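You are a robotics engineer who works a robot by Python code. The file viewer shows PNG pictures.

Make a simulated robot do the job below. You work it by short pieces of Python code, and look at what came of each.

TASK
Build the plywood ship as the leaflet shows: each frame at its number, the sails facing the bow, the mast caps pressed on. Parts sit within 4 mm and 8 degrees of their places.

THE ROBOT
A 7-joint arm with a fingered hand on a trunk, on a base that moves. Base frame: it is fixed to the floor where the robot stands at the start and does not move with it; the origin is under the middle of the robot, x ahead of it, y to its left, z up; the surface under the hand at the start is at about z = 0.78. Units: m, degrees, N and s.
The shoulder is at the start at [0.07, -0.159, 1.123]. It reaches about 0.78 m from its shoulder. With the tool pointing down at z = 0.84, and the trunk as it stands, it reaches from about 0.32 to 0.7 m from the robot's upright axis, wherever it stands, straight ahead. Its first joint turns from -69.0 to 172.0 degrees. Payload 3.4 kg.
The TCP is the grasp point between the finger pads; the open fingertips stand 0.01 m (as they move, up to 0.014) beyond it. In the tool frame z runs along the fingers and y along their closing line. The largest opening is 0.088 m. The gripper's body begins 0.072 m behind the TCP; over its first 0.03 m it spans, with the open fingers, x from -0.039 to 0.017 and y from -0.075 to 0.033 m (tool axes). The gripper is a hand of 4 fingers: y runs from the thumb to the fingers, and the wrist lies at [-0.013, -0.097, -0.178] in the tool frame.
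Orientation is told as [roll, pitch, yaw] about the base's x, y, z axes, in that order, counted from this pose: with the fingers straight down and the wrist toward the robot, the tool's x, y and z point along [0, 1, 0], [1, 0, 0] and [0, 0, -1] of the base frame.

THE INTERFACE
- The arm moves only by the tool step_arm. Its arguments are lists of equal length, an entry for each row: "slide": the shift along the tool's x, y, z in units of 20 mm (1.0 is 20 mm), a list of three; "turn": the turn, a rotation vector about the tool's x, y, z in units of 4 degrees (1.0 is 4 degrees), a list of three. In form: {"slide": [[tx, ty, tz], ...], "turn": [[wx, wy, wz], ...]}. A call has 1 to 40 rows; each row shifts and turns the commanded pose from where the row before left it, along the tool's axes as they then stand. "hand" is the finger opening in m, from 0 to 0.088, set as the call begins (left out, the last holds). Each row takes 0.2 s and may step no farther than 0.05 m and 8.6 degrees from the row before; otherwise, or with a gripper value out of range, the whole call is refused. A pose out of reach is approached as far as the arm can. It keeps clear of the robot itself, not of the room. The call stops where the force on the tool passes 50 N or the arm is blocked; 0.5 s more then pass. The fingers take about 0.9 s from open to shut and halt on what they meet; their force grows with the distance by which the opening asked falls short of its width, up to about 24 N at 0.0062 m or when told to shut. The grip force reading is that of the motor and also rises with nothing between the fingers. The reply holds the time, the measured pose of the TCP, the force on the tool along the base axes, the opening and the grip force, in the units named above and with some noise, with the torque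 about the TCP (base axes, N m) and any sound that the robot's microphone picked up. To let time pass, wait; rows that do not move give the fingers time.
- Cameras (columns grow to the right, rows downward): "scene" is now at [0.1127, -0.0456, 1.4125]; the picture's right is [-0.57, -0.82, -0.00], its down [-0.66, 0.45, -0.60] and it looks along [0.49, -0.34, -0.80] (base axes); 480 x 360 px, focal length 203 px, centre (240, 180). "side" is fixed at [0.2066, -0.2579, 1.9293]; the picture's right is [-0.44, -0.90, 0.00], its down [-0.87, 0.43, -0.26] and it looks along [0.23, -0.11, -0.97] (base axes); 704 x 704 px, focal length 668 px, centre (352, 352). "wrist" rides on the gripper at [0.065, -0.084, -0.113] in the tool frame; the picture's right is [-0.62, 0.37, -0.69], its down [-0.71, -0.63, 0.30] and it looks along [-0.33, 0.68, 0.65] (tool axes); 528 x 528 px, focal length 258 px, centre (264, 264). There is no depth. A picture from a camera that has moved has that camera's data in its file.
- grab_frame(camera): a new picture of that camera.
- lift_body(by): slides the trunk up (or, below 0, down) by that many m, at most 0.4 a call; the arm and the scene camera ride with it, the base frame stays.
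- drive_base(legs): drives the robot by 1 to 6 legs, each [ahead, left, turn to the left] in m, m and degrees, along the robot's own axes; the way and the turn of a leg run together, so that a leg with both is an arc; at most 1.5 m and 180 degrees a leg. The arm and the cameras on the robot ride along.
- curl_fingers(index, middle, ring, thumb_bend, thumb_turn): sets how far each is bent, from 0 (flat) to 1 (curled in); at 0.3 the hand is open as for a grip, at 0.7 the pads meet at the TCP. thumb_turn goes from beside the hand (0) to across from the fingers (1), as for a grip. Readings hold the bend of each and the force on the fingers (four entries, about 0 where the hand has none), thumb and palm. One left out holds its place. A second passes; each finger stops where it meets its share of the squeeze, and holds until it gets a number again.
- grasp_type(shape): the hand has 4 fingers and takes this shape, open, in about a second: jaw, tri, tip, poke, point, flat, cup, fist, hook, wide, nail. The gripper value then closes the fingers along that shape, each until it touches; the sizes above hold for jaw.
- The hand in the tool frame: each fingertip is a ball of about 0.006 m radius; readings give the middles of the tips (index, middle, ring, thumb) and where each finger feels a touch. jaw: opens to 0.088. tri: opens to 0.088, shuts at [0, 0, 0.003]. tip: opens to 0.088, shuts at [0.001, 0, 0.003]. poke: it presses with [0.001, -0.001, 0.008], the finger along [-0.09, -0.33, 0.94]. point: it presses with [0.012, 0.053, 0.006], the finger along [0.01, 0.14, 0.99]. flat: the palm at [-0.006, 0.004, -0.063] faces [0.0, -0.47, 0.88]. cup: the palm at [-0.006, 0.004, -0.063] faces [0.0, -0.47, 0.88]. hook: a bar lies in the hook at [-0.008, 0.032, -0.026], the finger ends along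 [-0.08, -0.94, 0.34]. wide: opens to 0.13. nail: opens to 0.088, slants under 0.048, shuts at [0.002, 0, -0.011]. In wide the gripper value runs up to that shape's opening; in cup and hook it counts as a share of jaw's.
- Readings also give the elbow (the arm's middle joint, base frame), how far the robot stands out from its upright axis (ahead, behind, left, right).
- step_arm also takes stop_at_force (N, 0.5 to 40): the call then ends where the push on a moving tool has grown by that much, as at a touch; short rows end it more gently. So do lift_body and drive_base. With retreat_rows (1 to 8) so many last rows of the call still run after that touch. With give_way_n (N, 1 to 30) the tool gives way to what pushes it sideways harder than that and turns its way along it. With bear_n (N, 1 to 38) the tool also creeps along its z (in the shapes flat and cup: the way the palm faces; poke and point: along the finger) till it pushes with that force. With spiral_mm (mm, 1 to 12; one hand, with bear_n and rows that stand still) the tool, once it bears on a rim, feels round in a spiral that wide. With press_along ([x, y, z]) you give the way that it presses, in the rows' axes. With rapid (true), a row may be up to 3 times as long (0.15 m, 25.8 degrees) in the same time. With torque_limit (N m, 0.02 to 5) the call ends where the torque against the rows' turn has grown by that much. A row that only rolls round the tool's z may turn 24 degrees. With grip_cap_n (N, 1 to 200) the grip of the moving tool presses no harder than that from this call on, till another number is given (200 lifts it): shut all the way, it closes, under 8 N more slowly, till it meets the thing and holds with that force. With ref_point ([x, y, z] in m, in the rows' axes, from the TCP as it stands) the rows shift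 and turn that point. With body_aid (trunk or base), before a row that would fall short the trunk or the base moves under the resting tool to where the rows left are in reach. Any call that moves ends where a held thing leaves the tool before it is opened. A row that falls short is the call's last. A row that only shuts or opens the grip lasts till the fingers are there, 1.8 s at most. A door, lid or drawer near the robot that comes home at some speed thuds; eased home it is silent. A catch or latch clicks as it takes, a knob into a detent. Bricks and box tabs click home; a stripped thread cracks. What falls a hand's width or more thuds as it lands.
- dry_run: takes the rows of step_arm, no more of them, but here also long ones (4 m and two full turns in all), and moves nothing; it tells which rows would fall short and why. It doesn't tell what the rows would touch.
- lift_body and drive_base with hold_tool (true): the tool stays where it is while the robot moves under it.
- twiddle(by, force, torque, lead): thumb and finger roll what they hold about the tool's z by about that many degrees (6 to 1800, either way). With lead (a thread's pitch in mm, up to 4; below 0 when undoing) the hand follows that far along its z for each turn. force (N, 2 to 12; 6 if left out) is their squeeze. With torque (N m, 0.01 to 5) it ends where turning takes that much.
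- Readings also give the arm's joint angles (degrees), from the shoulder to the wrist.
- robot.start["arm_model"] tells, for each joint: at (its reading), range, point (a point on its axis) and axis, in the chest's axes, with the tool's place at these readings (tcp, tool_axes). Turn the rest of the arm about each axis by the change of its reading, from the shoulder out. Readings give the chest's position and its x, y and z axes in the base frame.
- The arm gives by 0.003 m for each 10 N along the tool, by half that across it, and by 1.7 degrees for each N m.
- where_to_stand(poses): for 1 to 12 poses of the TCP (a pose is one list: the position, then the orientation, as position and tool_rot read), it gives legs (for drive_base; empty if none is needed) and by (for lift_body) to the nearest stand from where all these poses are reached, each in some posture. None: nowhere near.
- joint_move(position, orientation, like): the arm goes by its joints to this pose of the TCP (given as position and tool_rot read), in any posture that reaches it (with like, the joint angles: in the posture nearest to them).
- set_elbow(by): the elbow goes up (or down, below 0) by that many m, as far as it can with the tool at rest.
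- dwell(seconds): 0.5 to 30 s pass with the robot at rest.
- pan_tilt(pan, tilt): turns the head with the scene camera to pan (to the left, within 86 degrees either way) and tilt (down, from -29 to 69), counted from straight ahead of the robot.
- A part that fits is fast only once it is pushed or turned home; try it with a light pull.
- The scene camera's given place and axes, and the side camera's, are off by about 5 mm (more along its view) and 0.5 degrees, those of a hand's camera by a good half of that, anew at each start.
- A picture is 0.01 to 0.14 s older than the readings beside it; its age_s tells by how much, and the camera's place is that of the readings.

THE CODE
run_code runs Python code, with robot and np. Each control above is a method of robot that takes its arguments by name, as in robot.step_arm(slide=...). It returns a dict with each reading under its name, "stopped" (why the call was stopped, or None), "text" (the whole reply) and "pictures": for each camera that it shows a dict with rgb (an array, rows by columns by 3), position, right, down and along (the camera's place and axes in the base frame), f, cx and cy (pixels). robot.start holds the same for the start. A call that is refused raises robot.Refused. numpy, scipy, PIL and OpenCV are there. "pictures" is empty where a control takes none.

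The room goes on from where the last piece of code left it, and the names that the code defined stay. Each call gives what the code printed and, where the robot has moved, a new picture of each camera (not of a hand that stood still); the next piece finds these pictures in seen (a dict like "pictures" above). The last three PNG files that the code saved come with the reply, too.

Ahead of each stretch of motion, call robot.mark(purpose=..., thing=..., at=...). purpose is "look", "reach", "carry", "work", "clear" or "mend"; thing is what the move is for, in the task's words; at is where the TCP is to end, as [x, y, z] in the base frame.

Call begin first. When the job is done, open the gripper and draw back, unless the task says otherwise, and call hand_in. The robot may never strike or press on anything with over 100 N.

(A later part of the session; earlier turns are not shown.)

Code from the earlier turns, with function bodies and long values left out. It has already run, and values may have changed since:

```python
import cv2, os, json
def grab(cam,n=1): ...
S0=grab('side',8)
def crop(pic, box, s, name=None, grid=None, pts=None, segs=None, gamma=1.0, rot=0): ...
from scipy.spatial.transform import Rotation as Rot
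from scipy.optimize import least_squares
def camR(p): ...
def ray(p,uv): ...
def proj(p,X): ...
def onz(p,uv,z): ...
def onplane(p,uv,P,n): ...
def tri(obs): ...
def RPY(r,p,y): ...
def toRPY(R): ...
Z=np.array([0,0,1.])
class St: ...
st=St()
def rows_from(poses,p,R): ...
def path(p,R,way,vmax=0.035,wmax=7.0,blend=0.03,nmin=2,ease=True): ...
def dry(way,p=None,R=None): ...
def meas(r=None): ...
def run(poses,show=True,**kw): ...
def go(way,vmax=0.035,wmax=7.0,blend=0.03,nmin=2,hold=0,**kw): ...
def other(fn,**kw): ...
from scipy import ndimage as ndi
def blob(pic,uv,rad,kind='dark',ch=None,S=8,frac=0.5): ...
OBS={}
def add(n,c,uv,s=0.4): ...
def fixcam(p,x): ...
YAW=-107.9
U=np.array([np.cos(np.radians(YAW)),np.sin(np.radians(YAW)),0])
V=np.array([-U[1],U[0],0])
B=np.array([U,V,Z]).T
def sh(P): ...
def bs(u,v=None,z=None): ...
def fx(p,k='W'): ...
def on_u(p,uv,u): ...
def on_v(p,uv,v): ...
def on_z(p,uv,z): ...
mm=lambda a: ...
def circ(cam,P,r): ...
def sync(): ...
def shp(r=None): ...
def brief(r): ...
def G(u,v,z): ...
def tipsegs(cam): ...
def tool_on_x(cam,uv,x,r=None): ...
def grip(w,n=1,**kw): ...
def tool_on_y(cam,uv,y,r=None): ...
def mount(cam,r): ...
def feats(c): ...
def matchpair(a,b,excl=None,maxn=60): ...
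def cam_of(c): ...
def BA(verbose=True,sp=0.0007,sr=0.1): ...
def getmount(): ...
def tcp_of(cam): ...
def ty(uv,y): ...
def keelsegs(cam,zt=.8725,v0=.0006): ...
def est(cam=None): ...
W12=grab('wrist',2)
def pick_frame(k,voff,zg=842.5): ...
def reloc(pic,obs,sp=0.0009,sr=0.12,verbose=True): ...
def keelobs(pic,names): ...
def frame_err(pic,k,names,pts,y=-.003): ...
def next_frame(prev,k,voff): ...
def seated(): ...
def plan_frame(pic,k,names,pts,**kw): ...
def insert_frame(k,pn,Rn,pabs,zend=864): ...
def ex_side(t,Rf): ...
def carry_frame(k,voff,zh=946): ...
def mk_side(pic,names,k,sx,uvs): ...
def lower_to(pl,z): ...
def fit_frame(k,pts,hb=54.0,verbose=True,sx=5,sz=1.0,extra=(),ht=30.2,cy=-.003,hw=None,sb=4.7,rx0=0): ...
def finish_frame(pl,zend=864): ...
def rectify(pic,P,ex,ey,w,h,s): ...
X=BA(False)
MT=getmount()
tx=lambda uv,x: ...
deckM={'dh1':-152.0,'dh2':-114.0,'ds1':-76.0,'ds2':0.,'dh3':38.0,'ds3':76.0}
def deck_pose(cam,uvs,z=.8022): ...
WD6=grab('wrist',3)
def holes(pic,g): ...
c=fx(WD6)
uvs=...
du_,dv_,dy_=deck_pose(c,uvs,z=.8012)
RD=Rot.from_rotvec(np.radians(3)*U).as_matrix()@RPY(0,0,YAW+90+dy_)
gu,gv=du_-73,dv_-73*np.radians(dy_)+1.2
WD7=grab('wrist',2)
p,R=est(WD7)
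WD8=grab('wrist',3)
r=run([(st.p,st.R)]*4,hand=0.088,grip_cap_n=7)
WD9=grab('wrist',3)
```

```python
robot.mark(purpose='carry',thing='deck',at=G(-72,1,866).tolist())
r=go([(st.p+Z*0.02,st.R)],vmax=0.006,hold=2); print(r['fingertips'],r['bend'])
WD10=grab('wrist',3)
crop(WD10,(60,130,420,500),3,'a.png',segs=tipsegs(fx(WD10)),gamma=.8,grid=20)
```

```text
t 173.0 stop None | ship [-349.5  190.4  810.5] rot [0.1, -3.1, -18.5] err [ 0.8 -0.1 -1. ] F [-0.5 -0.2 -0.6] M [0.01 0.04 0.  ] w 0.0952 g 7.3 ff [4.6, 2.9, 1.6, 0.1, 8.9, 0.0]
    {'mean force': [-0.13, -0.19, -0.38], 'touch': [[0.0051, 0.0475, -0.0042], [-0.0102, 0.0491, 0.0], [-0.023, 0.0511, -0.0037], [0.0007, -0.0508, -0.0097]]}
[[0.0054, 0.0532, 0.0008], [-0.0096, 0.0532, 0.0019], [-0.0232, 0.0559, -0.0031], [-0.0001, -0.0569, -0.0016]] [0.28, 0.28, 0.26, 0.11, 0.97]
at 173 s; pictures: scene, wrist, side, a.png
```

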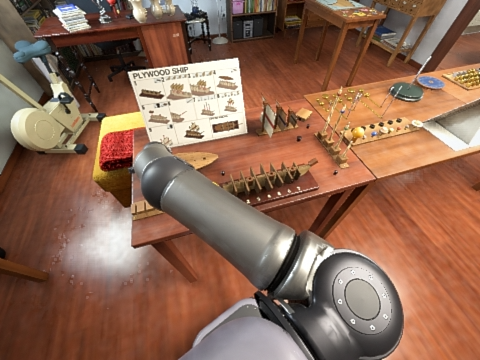

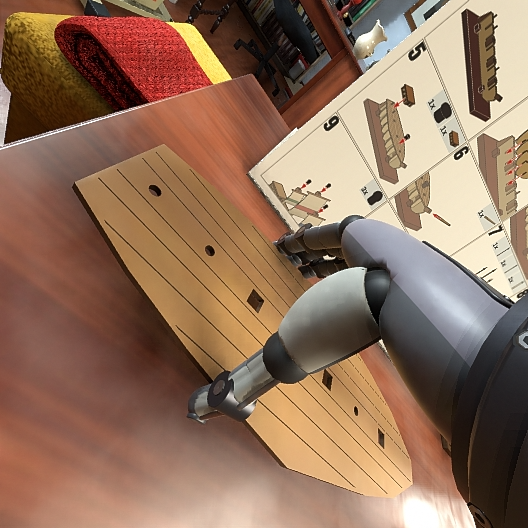

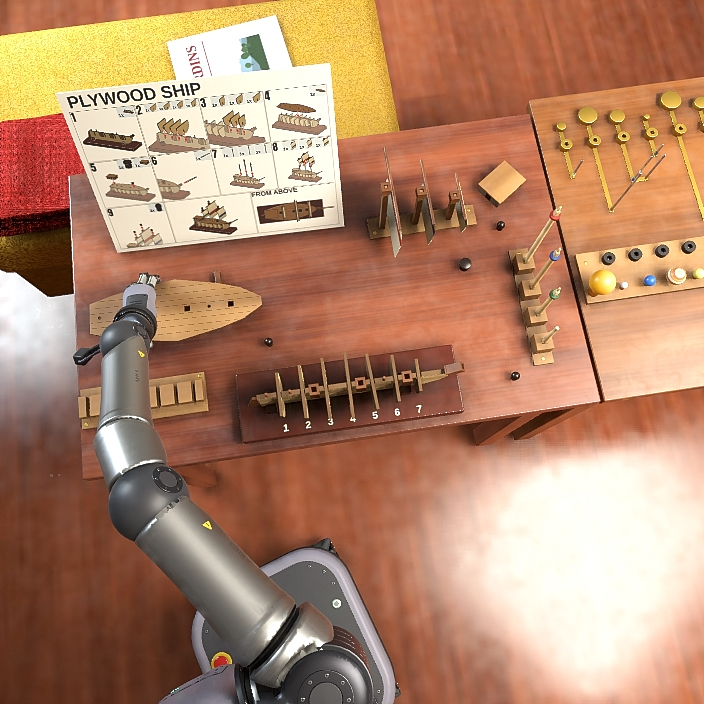

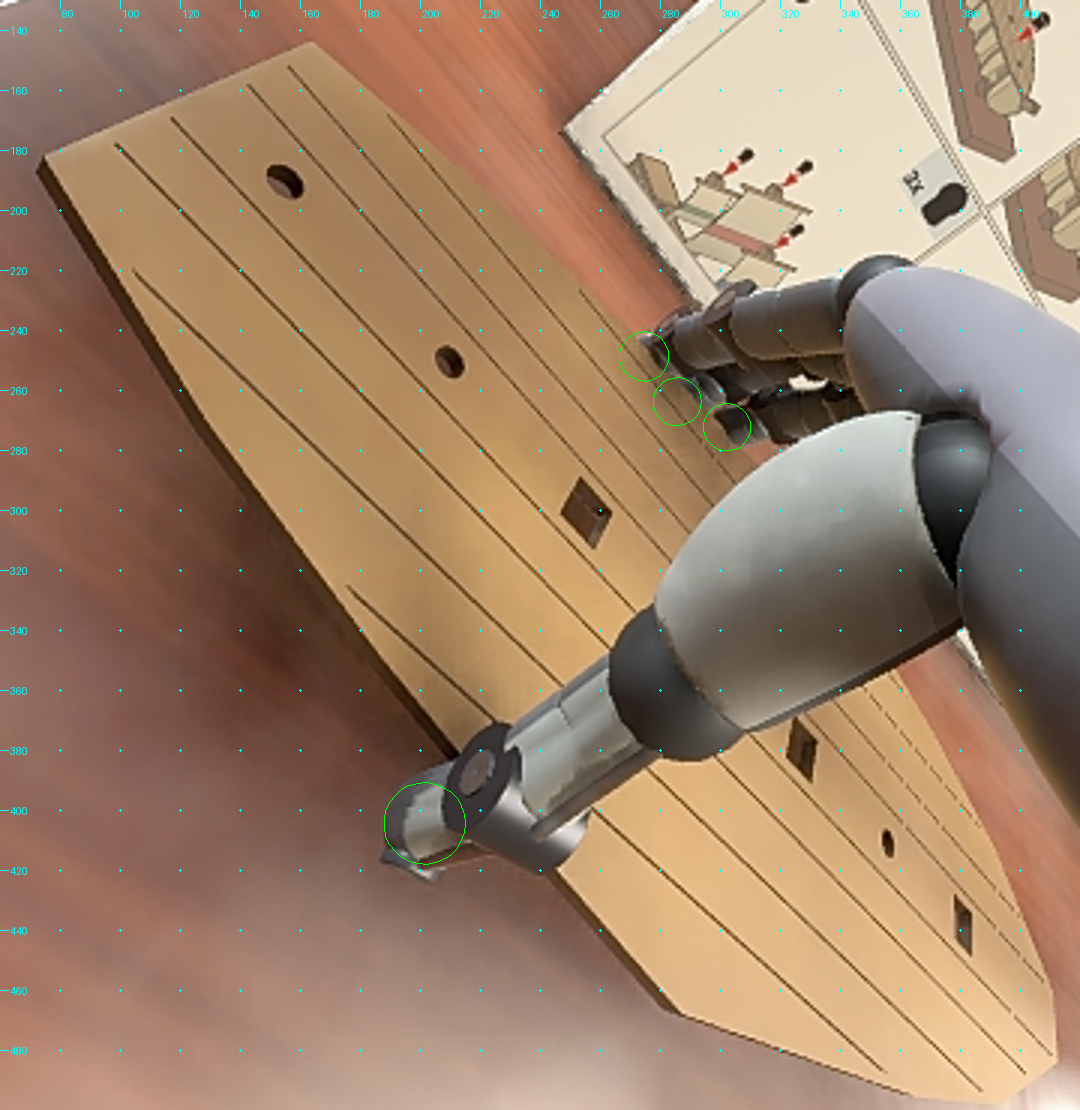

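```python
c=cam_of('WD0'); o=sh(X['ds2']); 
for k,uv in {'sternF':(78,142.7),'vN':(173,411.5),'vF':(252,279),'bowN':(328.5,443.5),'bowF':(331,424),'n95':(298,450.5)}.items():
    q=on_z(c,uv,.8022)-o; a=np.radians(-0.22); print(k,mm([q[0]*np.cos(a)-q[1]*np.sin(a),q[0]*np.sin(a)+q[1]*np.cos(a)]),end=' ')
DM={k:np.array([v,0,0.])/1000 for k,v in deckM.items()}
DM.update({'sternN':np.array([-169,-26.9,0])/1000,'sternF':np.array([-169,26.9,0])/1000,'vN':np.array([-19,-57.3,0])/1000})
def pnp(model,uvs,t0,R0_,sig=None,pri=None):
    P=np.array([model[k] for k in uvs]); Q=np.array(list(uvs.values())); sg=np.array([sig.get(k,.4) if sig else .4 for k in uvs])[:,None]
    def res(x):
        R=Rot.from_rotvec(x[3:]).as_matrix()@R0_
        e=((proj(MT,t0+x[:3]+P@R.T)-Q)/sg).ravel()
        return e if pri is None else np.concatenate([e,x/pri])
    s=least_squares(res,np.zeros(6),x_scale=[.001]*3+[.01]*3); sd=np.sqrt(np.diag(np.linalg.inv(s.jac.T@s.jac)))
    print('pnp rms',np.sqrt(np.mean(s.fun[:2*len(P)]**2)).round(2),'sd',mm(sd[:3]),np.degrees(sd[3:]).round(2))
    return t0+s.x[:3],Rot.from_rotvec(s.x[3:]).as_matrix()@R0_
def deck_in_hand(pic,t0,R0_,extra={},skip=()):
    uvs={}
    for k in deckM:
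        if k in skip: continue
        uv=proj(MT,t0+R0_@DM[k]); uvs[k]=blob(pic,uv,15 if k[1]=='s' else 11,frac=.72)
    uvs.update(extra); print({k:np.round(v,1).tolist() for k,v in uvs.items()})
    return pnp(DM,uvs,t0,R0_,sig={'ds2':.8,'sternN':.6,'sternF':.6,'vN':.6})
p,R=tcp_of(fx(WD9)); Rd0=R.T@B; td0=R.T@(G(-277.3,187.5,801.2)-p)
td,Rd=deck_in_hand(WD10,td0,Rd0,{'sternN':(73.8,181.7),'sternF':(163.7,143.5),'vN':(286,467.3)},skip=('ds2',))
print(mm(td),Rot.from_matrix(R@Rd@B.T).as_rotvec(degrees=True)@B)
```

```text
sternF [-169.1   27. ] vN [-19.8 -57.1] vF [-20.   57.2] bowN [130.6  -7.8] bowF [129.    8.2] n95 [ 93.2 -29.3] {'dh1': [153.8, 194.3], 'dh2': [207.9, 256.8], 'ds1': [255.6, 301.0], 'dh3': [359.1, 410.0], 'ds3': [381.1, 438.5], 'sternN': [73.8, 181.7], 'sternF': [163.7, 143.5], 'vN': [286.0, 467.3]}
pnp rms 4.09 sd [0.1 0.1 0.2] [0.33 0.11 0.09]
[-72.2  -2.1  -9.1] [ 0.5609  0.2249 -1.2824]
at 173 s; pictures: none, as the robot has not moved
```

```python
def hole(pic,uv,rad,S=6,th=0.78):
    a=pic['rgb'].astype(np.float32)[...,1]; x0=max(int(uv[0]-rad),0);y0=max(int(uv[1]-rad),0);n=int(2*rad+2)
    big=cv2.resize(a[y0:y0+n,x0:x0+n],None,fx=S,fy=S,interpolation=cv2.INTER_CUBIC)
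    m=big<np.percentile(big,70)*th; m=ndi.binary_opening(ndi.binary_fill_holes(m),iterations=int(S*1.2))
    lab,k=ndi.label(m)
    if k==0: return uv
    cs=[(x0+(c[1]+.5)/S,y0+(c[0]+.5)/S) for c in ndi.center_of_mass(m,lab,range(1,k+1))]
    return min(cs,key=lambda c:np.hypot(c[0]-uv[0],c[1]-uv[1]))
def deck_in_hand(pic,t0,R0_,extra={},skip=()):
    uvs={k:hole(pic,proj(MT,t0+R0_@DM[k]),17 if k[1]=='s' else 13) for k in deckM if k not in skip}
    uvs.update(extra); print({k:np.round(v,1).tolist() for k,v in uvs.items()})
    return pnp(DM,uvs,t0,R0_,sig={'ds2':.8,'sternN':.6,'sternF':.6,'vN':.6})
DM['vN']=np.array([-19.5,-57.2,0])/1000
td,Rd=deck_in_hand(WD10,td,Rd,{'sternN':(73.8,181.7),'sternF':(163.7,143.5),'vN':(286,467.3)},skip=('ds2',))
print(mm(td),Rot.from_matrix(R@Rd@B.T).as_rotvec(degrees=True)@B)
```

```text
{'dh1': [155.1, 190.6], 'dh2': [209.9, 250.7], 'ds1': [255.5, 301.0], 'dh3': [356.0, 411.1], 'ds3': [381.1, 438.5], 'sternN': [73.8, 181.7], 'sternF': [163.7, 143.5], 'vN': [286.0, 467.3]}
pnp rms 0.35 sd [0.1 0.1 0.2] [0.33 0.11 0.09]
[-71.6  -2.2  -9.1] [ 0.0439  0.613  -1.5983]
at 173 s; pictures: none, as the robot has not moved
```

```python
BK=Rot.from_rotvec(np.radians(-0.1)*Z).as_matrix()@B
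def pose_for(t,Ro,Pw,Rw):
    "tool pose that puts the object frame (t,Ro in tool) at Pw,Rw"
    R=Rw@Ro.T; return Pw-R@t,R
p,R=est(WD10); st.p=p
pt,Rt=pose_for(td,Rd,G(0.1,0.65,902),BK); print(mm(sh(pt)),toRPY(Rt))
r=go([(st.p+Z*0.09,st.R),(pt+Z*0.025-U*0.02+V*0.02,Rt),(pt,Rt)],vmax=0.024,blend=[0.05,0.025],hold=2); print(r['fingertips'])
WE=grab('wrist',4)
crop(WE,(0,100,440,528),2.6,'a.png',gamma=.8,grid=20)
```

```text
[-71.5   2.4 892.5] [ -0.4632  -3.2033 -17.0499]
t 178.5 stop None | ship [-70.4   1.9 893.4] rot [-0.3, -3.2, -17.0] err [ 1.1 -0.5  0.9] F [ 0.2  0.8 -0.3] M [-0.01  0.02 -0.02] w 0.0977 g 6.6 ff [3.8, 3.0, 3.9, 0.1, 10.6, 0.0]
    {'mean force': [0.09, -0.04, -0.55], 'touch': [[0.0049, 0.0481, -0.0055], [-0.0107, 0.0503, -0.0014], [-0.0246, 0.0527, -0.0031], [-0.0001, -0.0497, -0.0077]]}
[[0.0054, 0.0531, 0.0001], [-0.0087, 0.0543, 0.0004], [-0.0234, 0.0555, -0.0026], [-0.0007, -0.0554, -0.001]]
at 179 s; pictures: scene, wrist, side, a.png
```

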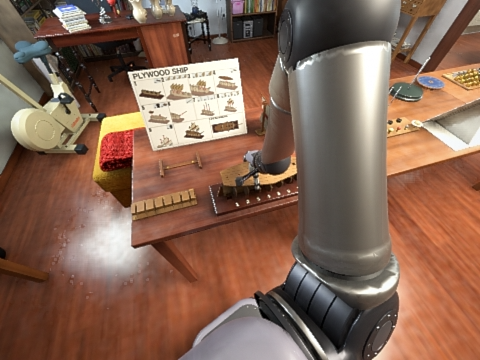

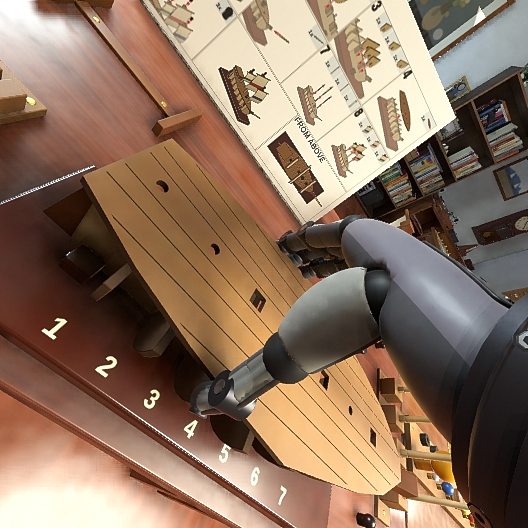

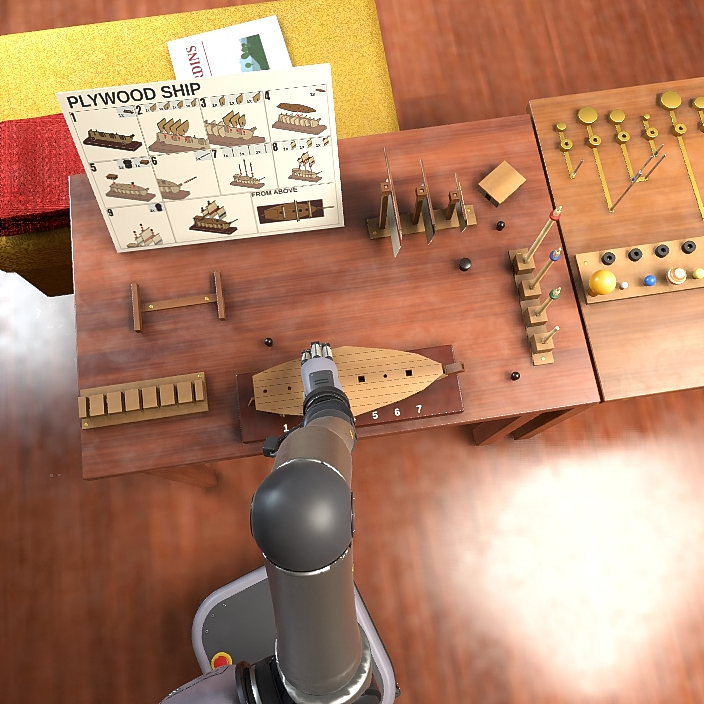

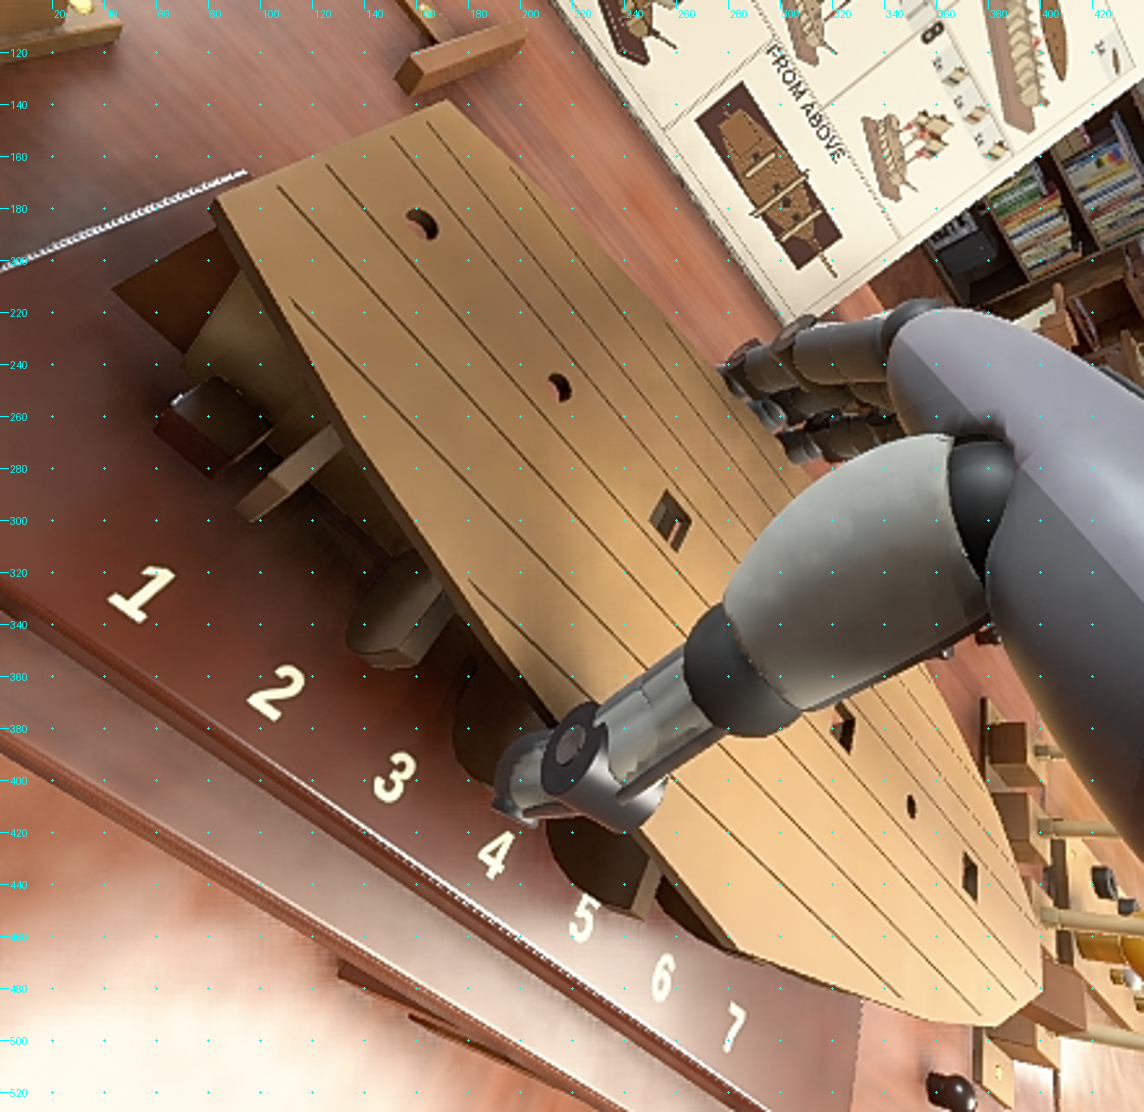

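```python
def whiteblob(pic,uv,rad,S=6):
    a=pic['rgb'].astype(np.float32)[...,1]; x0=max(int(uv[0]-rad),0);y0=max(int(uv[1]-rad),0);n=int(2*rad+2)
    big=cv2.resize(a[y0:y0+n,x0:x0+n],None,fx=S,fy=S,interpolation=cv2.INTER_CUBIC)
    hi=np.percentile(big,98); lo=np.percentile(big,50); m=big>(hi+lo)/2
    lab,k=ndi.label(m); sz=ndi.sum(m,lab,range(1,k+1)); cs=ndi.center_of_mass(m,lab,range(1,k+1))
    cs=[(x0+(c[1]+.5)/S,y0+(c[0]+.5)/S) for c in cs]; j=int(np.argmax([s/(1+np.hypot(c[0]-uv[0],c[1]-uv[1])) for s,c in zip(sz,cs)])); return cs[j]
def numobs(pic,ks,rad=15):
    c=fx(pic); return [(X['n%d'%k],whiteblob(pic,proj(c,X['n%d'%k]),rad),.5) for k in ks]
q=reloc(WE,numobs(WE,[1,2,3,4,6,7])); p,R=tcp_of(q); print(mm(sh(p)))
uv={'dh1':(162,186.2),'dh2':(215,248.8),'ds1':(257.7,300.2),'dh3':(350.3,410),'ds3':(373,437.3),'sternN':(83,176.5),'sternF':(171.5,138),'vN':(283.5,465)}
td,Rd=pnp(DM,uv,td,Rd)
print('in hand',mm(td)); print('rot',Rot.from_matrix(R@Rd@BK.T).as_rotvec(degrees=True)@B)
Hw={k:p+R@(td+Rd@DM[k]) for k in deckM}
Sx=grab('side',4); sx=fx(Sx,'S')
for k in ['dh1','dh2','ds2','dh3','ds3']:
    print(k,mm(sh(Hw[k])),'side',mm(on_z(sx,blob(Sx,proj(sx,Hw[k]),4.5),Hw[k][2])))
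for k in ['m1','m2','m3']: print(k,mm(sh(X[k])),mm(on_z(fx(S0,'S'),OBS[k]['S'][:2],X[k][2])))
crop(Sx,(245,335,475,425),6,'a.png',grid=10)
```

```text
reloc shift [-0.1  0.2 -0.6] [ 0.02 -0.02  0.02] res [[0.0, 0.1], [0.1, -0.0], [0.0, 0.0], [-0.3, -0.0], [0.2, -0.1], [-0.2, 0.0]]
[-70.9   1.9 893.1]
pnp rms 0.61 sd [0.1 0.1 0.2] [0.23 0.1  0.07]
in hand [-72.4  -1.4  -6.1]
rot [ 0.5933  2.8313 -0.0308]
dh1 [-150.4    1.6  906.9] side [-150.4    1.5  906.9]
dh2 [-112.4    1.5  905. ] side [-112.6    1.2  905. ]
ds2 [  1.4   1.3 899.4] side [  1.2   0.8 899.4]
dh3 [ 39.4   1.2 897.5] side [ 39.2   0.6 897.5]
ds3 [ 77.3   1.1 895.7] side [ 77.1   0.6 895.7]
m1 [-75.7   0.8 872.7] [-75.7   0.8 872.7]
m2 [  0.1   0.7 872.4] [  0.1   0.7 872.4]
m3 [ 76.1   0.5 872.4] [ 76.1   0.5 872.4]
at 179 s; pictures: a.png
```

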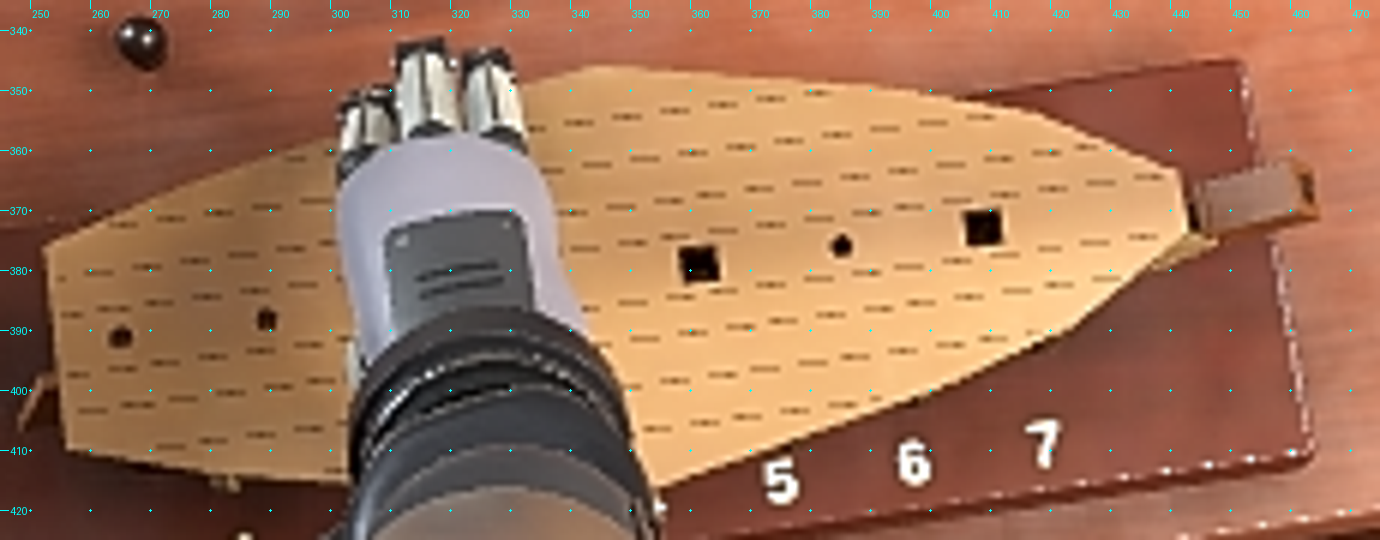

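```python
def goto_rel(pn,Rn,p,R):
    "command that moves the true pose (p,R) to (pn,Rn)"
    return st.p+pn-p,Rn@R.T@st.R
pn,Rn=pose_for(td,Rd,G(0.15,0.9,897.5),Rot.from_rotvec(np.radians(-0.2)*V).as_matrix()@BK)
pc,Rc=goto_rel(pn,Rn,p,R); print(mm((pc-st.p)@B))
r=go([(pc,Rc),(pc-Z*0.010,Rc)],vmax=0.003,wmax=2,blend=0.001,stop_at_force=2); print(r['fingertips'])
WE2=grab('wrist',2)
crop(WE2,(60,120,420,500),3,'a.png',gamma=.8,grid=20)
```

```text
[-0.9 -0.5 -5.7]
t 180.4 stop None | ship [-72.4   0.3 876.7] rot [-3.2, -2.6, -16.8] err [-0.1 -1.6 -0. ] F [ 0.6 -0.  -0.4] M [ 0.01 -0.01  0.03] w 0.0977 g 7.7 ff [3.8, 3.0, 3.8, 0.0, 10.6, 0.1]
    {'touch': [[0.0052, 0.0481, -0.0062], [-0.0102, 0.0506, -0.0018], [-0.0238, 0.0524, -0.0027], [-0.0001, -0.0507, -0.0088]]}
[[0.0054, 0.0531, 0.0001], [-0.009, 0.0536, 0.0016], [-0.0234, 0.0555, -0.0026], [-0.0007, -0.0554, -0.001]]
at 180 s; pictures: scene, wrist, side, a.png
```

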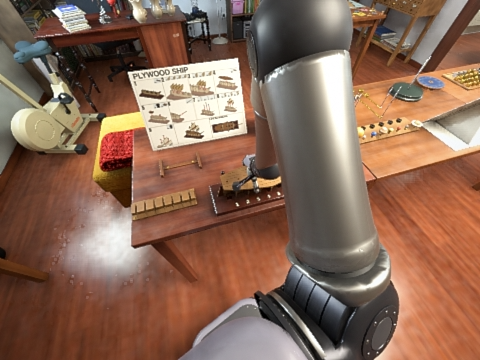

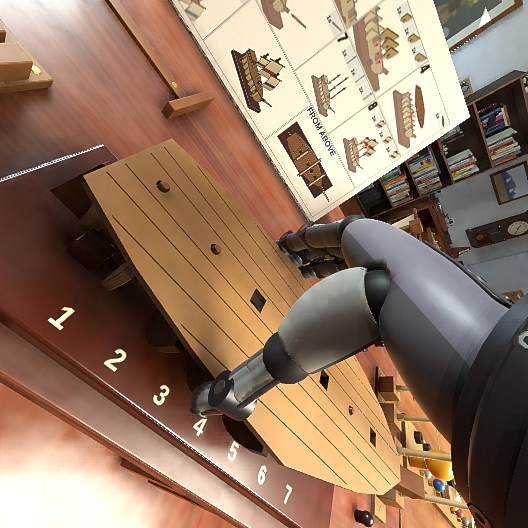

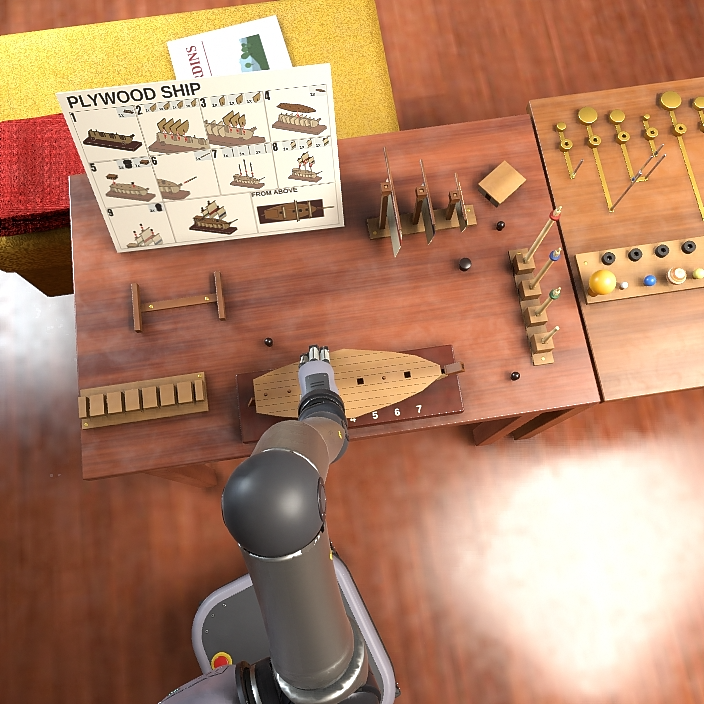

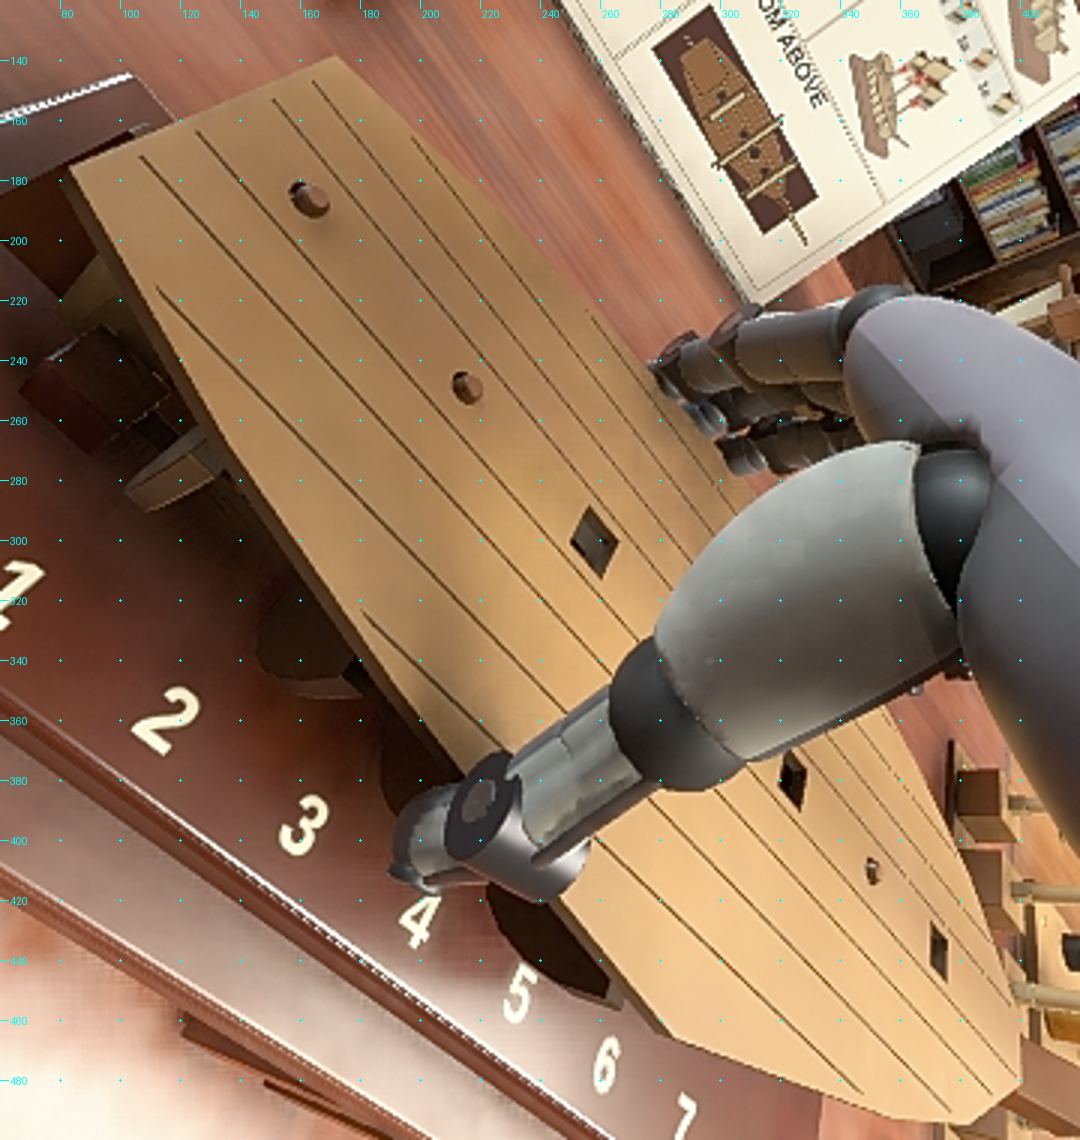

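```python
r=go([(st.p-Z*0.016+V*0.0005,st.R)],vmax=0.003,stop_at_force=3); print(r['fingertips'])
WE3=grab('wrist',3)
crop(WE3,(60,120,420,500),3,'a.png',gamma=.8,grid=20)
```

```text
t 182.4 stop stopped in row 7: the force on the tool changed by as much as was asked; the commanded pose now lies on the row's line, as far along as the tool got | ship [-72.3   2.1 866.6] rot [-3.2, -2.8, -17.0] err [0. 0. 0.] F [0.2 1.  0.6] M [0.04 0.05 0.  ] w 0.0954 g 7.1 ff [4.5, 2.9, 3.7, 0.1, 9.6, 0.1]
    {'touch': [[0.0045, 0.0479, -0.0045], [-0.0081, 0.0496, 0.0002], [-0.0239, 0.0524, -0.003], [-0.0013, -0.0503, -0.0091]], 'stopped in row 7': "the force on the tool changed by as much as was asked; the commanded pose now lies on the row's line, as far along as the tool got"}
[[0.0052, 0.0536, 0.0005], [-0.0092, 0.0532, 0.0023], [-0.0233, 0.0547, -0.0027], [-0.0008, -0.0559, -0.0017]]
at 182 s; pictures: scene, wrist, side, a.png
```

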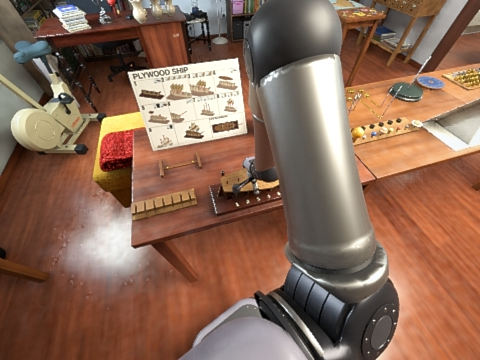

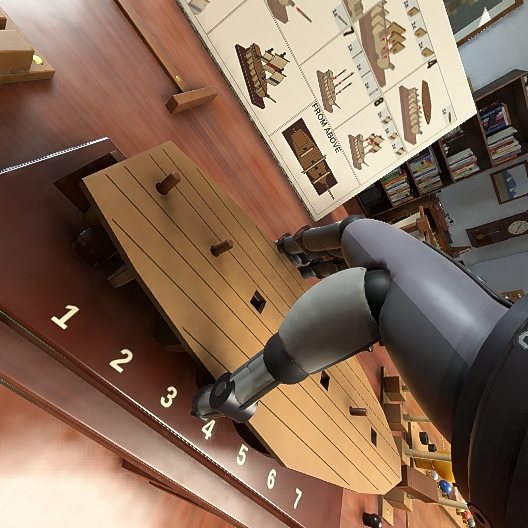

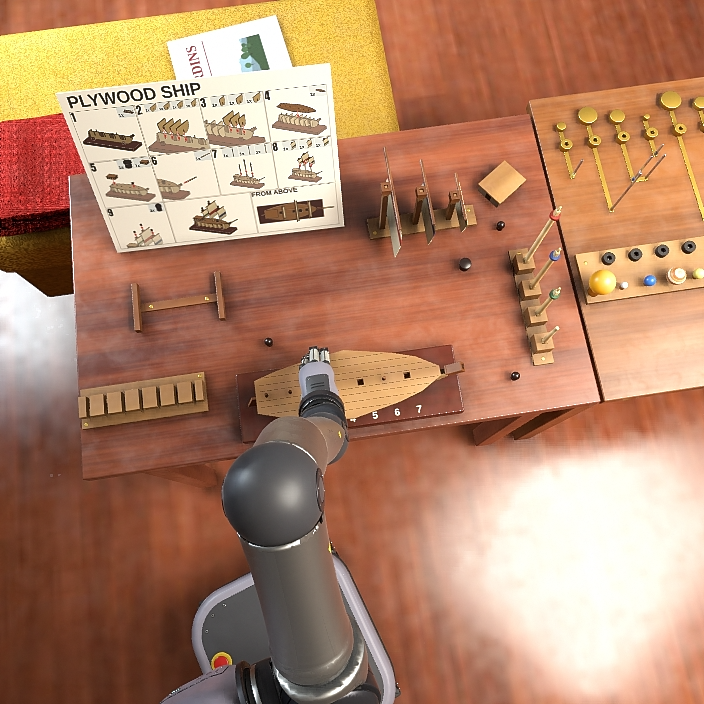

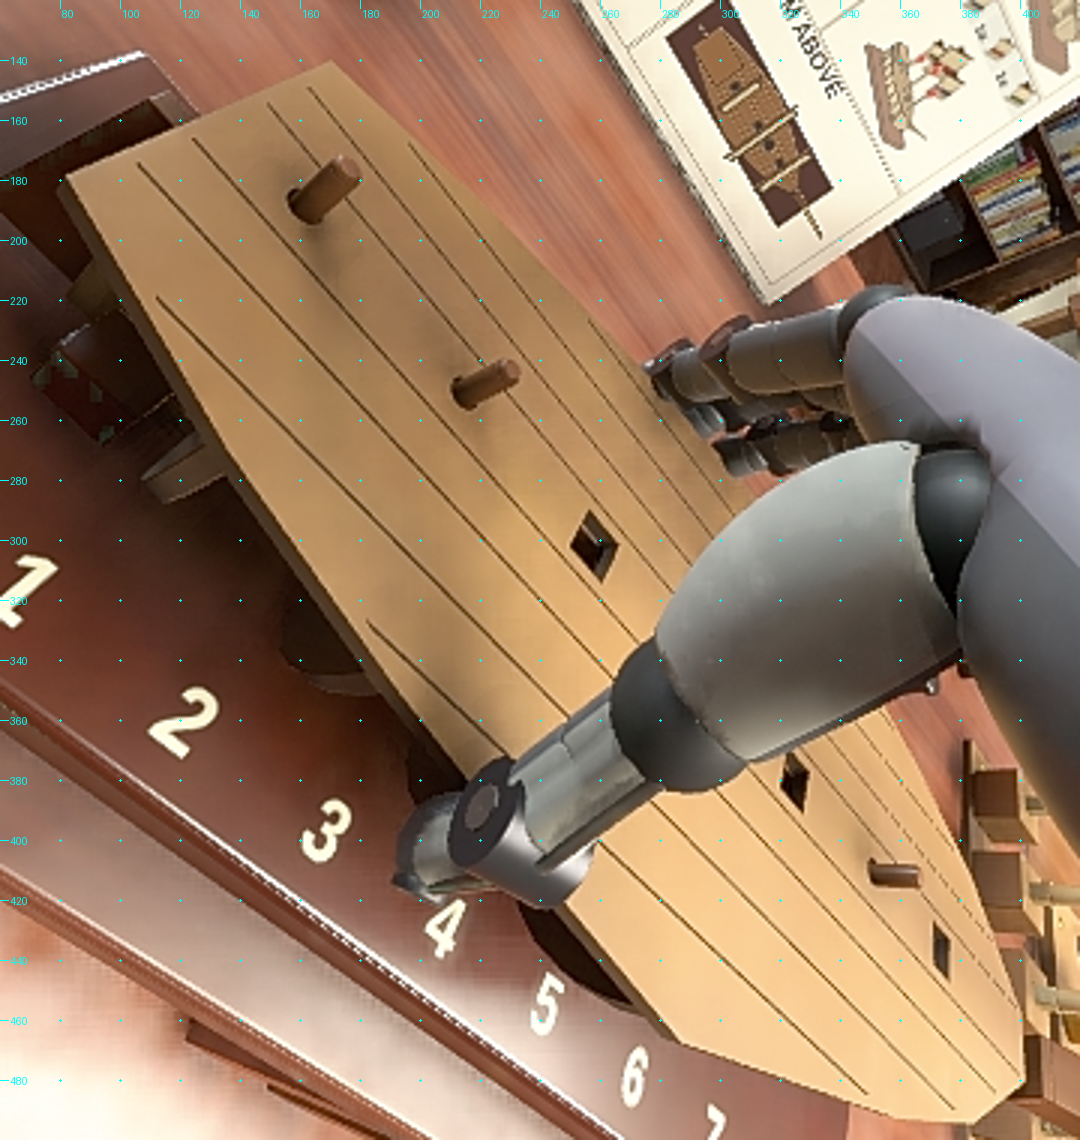

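```python
import inspect
Sa=grab('side',6); Wa=grab('wrist',4); Ca=grab('scene',4)
crop(Wa,(0,0,528,528),2,'a.png',grid=50)
crop(Sa,(220,120,620,440),3,'b.png',grid=20)
crop(Ca,(0,0,480,360),2.5,'c.png',grid=40)
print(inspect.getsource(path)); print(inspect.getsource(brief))
print(DM.keys() if isinstance(DM,dict) else DM)
print({k:mm(sh(v)) for k,v in X.items()})
```

```text
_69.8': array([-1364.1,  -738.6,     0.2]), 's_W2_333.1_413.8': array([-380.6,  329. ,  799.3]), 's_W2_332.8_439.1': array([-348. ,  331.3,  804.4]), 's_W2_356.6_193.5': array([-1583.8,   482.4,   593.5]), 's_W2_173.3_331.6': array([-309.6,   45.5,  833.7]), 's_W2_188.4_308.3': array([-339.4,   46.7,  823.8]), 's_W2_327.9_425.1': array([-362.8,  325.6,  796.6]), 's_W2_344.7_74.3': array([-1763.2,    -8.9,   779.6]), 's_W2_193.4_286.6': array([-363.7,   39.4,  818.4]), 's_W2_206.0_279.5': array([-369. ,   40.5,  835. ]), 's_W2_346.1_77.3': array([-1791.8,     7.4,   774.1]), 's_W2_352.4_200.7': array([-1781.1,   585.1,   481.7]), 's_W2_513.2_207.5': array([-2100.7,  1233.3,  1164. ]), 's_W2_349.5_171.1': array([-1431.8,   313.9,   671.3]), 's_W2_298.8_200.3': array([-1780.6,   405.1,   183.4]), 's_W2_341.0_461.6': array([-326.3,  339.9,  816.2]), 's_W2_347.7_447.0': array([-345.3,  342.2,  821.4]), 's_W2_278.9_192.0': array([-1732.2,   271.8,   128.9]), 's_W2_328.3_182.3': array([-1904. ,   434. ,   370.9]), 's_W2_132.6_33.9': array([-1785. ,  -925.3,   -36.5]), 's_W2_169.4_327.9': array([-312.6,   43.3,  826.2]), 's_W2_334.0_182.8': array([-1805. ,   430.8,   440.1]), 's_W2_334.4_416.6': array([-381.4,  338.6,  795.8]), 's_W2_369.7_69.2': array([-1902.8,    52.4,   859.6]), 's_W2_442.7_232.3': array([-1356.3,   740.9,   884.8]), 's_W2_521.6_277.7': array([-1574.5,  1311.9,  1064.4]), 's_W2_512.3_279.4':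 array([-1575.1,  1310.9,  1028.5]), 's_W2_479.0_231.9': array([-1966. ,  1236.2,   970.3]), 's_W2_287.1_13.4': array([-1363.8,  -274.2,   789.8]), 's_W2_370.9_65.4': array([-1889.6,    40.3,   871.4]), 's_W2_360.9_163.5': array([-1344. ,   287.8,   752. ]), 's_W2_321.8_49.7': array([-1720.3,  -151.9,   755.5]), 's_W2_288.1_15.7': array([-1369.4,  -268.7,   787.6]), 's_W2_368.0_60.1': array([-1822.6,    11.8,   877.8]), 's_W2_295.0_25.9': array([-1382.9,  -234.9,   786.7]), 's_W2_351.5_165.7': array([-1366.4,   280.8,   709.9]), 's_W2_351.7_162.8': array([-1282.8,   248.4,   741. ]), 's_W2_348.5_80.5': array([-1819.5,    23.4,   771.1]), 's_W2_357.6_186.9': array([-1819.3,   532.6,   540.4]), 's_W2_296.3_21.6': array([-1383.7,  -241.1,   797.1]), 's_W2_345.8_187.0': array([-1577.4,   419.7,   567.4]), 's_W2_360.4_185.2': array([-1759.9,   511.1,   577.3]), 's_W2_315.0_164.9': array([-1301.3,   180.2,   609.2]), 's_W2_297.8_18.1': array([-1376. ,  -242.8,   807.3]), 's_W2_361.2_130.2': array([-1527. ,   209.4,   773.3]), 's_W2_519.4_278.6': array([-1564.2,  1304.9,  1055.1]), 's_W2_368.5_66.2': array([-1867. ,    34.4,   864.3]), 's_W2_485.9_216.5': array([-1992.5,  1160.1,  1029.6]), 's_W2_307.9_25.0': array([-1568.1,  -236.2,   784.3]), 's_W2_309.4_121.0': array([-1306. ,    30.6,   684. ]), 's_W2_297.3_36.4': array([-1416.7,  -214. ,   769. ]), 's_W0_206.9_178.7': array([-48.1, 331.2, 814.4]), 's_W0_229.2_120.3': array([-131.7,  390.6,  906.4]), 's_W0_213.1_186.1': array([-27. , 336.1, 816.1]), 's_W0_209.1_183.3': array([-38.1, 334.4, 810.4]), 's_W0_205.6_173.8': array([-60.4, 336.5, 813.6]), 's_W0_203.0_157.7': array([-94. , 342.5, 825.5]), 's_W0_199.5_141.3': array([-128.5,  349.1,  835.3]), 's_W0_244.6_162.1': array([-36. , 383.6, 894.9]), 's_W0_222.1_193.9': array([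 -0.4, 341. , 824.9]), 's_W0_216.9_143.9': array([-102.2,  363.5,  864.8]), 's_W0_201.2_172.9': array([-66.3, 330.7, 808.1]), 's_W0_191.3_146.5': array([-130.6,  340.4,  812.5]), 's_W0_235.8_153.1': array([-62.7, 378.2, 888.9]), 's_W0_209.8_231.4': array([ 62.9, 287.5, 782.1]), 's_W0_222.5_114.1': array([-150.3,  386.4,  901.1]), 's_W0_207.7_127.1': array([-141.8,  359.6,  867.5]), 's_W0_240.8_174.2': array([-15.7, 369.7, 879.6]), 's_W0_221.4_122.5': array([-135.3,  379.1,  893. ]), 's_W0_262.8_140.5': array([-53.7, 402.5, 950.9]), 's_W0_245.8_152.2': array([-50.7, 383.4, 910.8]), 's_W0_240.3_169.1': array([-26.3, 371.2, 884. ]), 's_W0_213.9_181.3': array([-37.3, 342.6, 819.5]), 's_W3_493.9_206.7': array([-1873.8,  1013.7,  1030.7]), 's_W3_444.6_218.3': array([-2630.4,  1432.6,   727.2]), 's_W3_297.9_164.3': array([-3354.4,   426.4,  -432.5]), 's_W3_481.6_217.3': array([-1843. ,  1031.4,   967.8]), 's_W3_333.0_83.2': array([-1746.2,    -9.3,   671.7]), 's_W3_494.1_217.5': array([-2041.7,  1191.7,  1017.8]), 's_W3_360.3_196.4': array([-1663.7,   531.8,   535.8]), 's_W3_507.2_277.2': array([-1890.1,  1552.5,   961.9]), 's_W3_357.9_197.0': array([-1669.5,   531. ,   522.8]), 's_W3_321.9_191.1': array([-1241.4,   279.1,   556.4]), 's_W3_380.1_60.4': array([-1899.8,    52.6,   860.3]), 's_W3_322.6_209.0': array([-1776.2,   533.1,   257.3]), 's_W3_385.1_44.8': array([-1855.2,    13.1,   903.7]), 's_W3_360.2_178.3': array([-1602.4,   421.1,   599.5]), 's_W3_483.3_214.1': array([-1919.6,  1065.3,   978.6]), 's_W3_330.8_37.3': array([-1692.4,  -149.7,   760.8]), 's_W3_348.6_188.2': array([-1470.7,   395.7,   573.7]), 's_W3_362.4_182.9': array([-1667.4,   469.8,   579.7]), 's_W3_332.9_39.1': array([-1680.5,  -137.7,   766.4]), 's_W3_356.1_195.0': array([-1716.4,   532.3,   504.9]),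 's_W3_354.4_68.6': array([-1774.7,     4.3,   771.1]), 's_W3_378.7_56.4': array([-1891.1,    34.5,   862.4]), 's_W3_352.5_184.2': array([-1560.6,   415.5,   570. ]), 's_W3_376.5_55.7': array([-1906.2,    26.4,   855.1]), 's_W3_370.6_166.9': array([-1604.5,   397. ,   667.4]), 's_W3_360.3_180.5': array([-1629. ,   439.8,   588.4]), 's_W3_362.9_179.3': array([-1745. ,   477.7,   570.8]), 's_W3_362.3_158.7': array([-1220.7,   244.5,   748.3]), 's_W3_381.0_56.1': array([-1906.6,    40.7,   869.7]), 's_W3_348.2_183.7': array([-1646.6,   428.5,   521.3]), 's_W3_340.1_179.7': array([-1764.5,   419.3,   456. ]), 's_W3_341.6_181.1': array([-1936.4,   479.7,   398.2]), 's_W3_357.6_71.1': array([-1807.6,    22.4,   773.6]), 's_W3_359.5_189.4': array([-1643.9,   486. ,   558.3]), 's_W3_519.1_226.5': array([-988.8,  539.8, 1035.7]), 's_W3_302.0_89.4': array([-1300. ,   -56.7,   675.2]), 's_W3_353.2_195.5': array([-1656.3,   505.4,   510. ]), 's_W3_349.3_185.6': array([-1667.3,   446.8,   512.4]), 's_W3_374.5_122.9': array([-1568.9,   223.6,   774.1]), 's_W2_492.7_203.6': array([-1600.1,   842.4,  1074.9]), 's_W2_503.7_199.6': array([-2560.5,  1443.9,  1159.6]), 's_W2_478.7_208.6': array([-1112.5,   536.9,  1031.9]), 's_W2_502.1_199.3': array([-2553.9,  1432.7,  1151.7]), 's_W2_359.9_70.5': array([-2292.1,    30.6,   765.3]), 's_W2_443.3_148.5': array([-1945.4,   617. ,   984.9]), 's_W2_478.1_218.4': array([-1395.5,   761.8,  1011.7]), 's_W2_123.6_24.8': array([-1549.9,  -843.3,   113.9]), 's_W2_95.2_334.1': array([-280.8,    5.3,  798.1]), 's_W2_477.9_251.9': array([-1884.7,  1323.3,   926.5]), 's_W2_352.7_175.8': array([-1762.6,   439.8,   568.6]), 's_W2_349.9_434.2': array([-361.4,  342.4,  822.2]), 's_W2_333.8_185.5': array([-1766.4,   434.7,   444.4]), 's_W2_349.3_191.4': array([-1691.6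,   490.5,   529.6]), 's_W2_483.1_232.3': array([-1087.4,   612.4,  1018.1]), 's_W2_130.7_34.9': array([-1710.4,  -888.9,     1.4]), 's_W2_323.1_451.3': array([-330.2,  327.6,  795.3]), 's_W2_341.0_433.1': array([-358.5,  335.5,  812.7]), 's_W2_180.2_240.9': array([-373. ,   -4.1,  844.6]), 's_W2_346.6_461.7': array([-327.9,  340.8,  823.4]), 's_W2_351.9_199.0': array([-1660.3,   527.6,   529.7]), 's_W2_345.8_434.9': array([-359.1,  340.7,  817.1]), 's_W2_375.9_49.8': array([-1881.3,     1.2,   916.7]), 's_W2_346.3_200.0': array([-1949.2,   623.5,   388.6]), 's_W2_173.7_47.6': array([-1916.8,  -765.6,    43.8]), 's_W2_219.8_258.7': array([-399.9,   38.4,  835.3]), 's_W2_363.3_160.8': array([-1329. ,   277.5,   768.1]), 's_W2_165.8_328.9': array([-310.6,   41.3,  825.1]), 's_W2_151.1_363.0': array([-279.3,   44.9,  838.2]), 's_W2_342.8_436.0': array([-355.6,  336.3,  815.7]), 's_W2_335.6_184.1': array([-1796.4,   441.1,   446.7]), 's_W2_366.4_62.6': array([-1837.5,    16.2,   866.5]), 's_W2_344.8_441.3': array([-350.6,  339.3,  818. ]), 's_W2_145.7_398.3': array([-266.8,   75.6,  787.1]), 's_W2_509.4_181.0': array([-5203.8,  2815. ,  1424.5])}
at 182 s; pictures: a.png, b.png, c.png
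```

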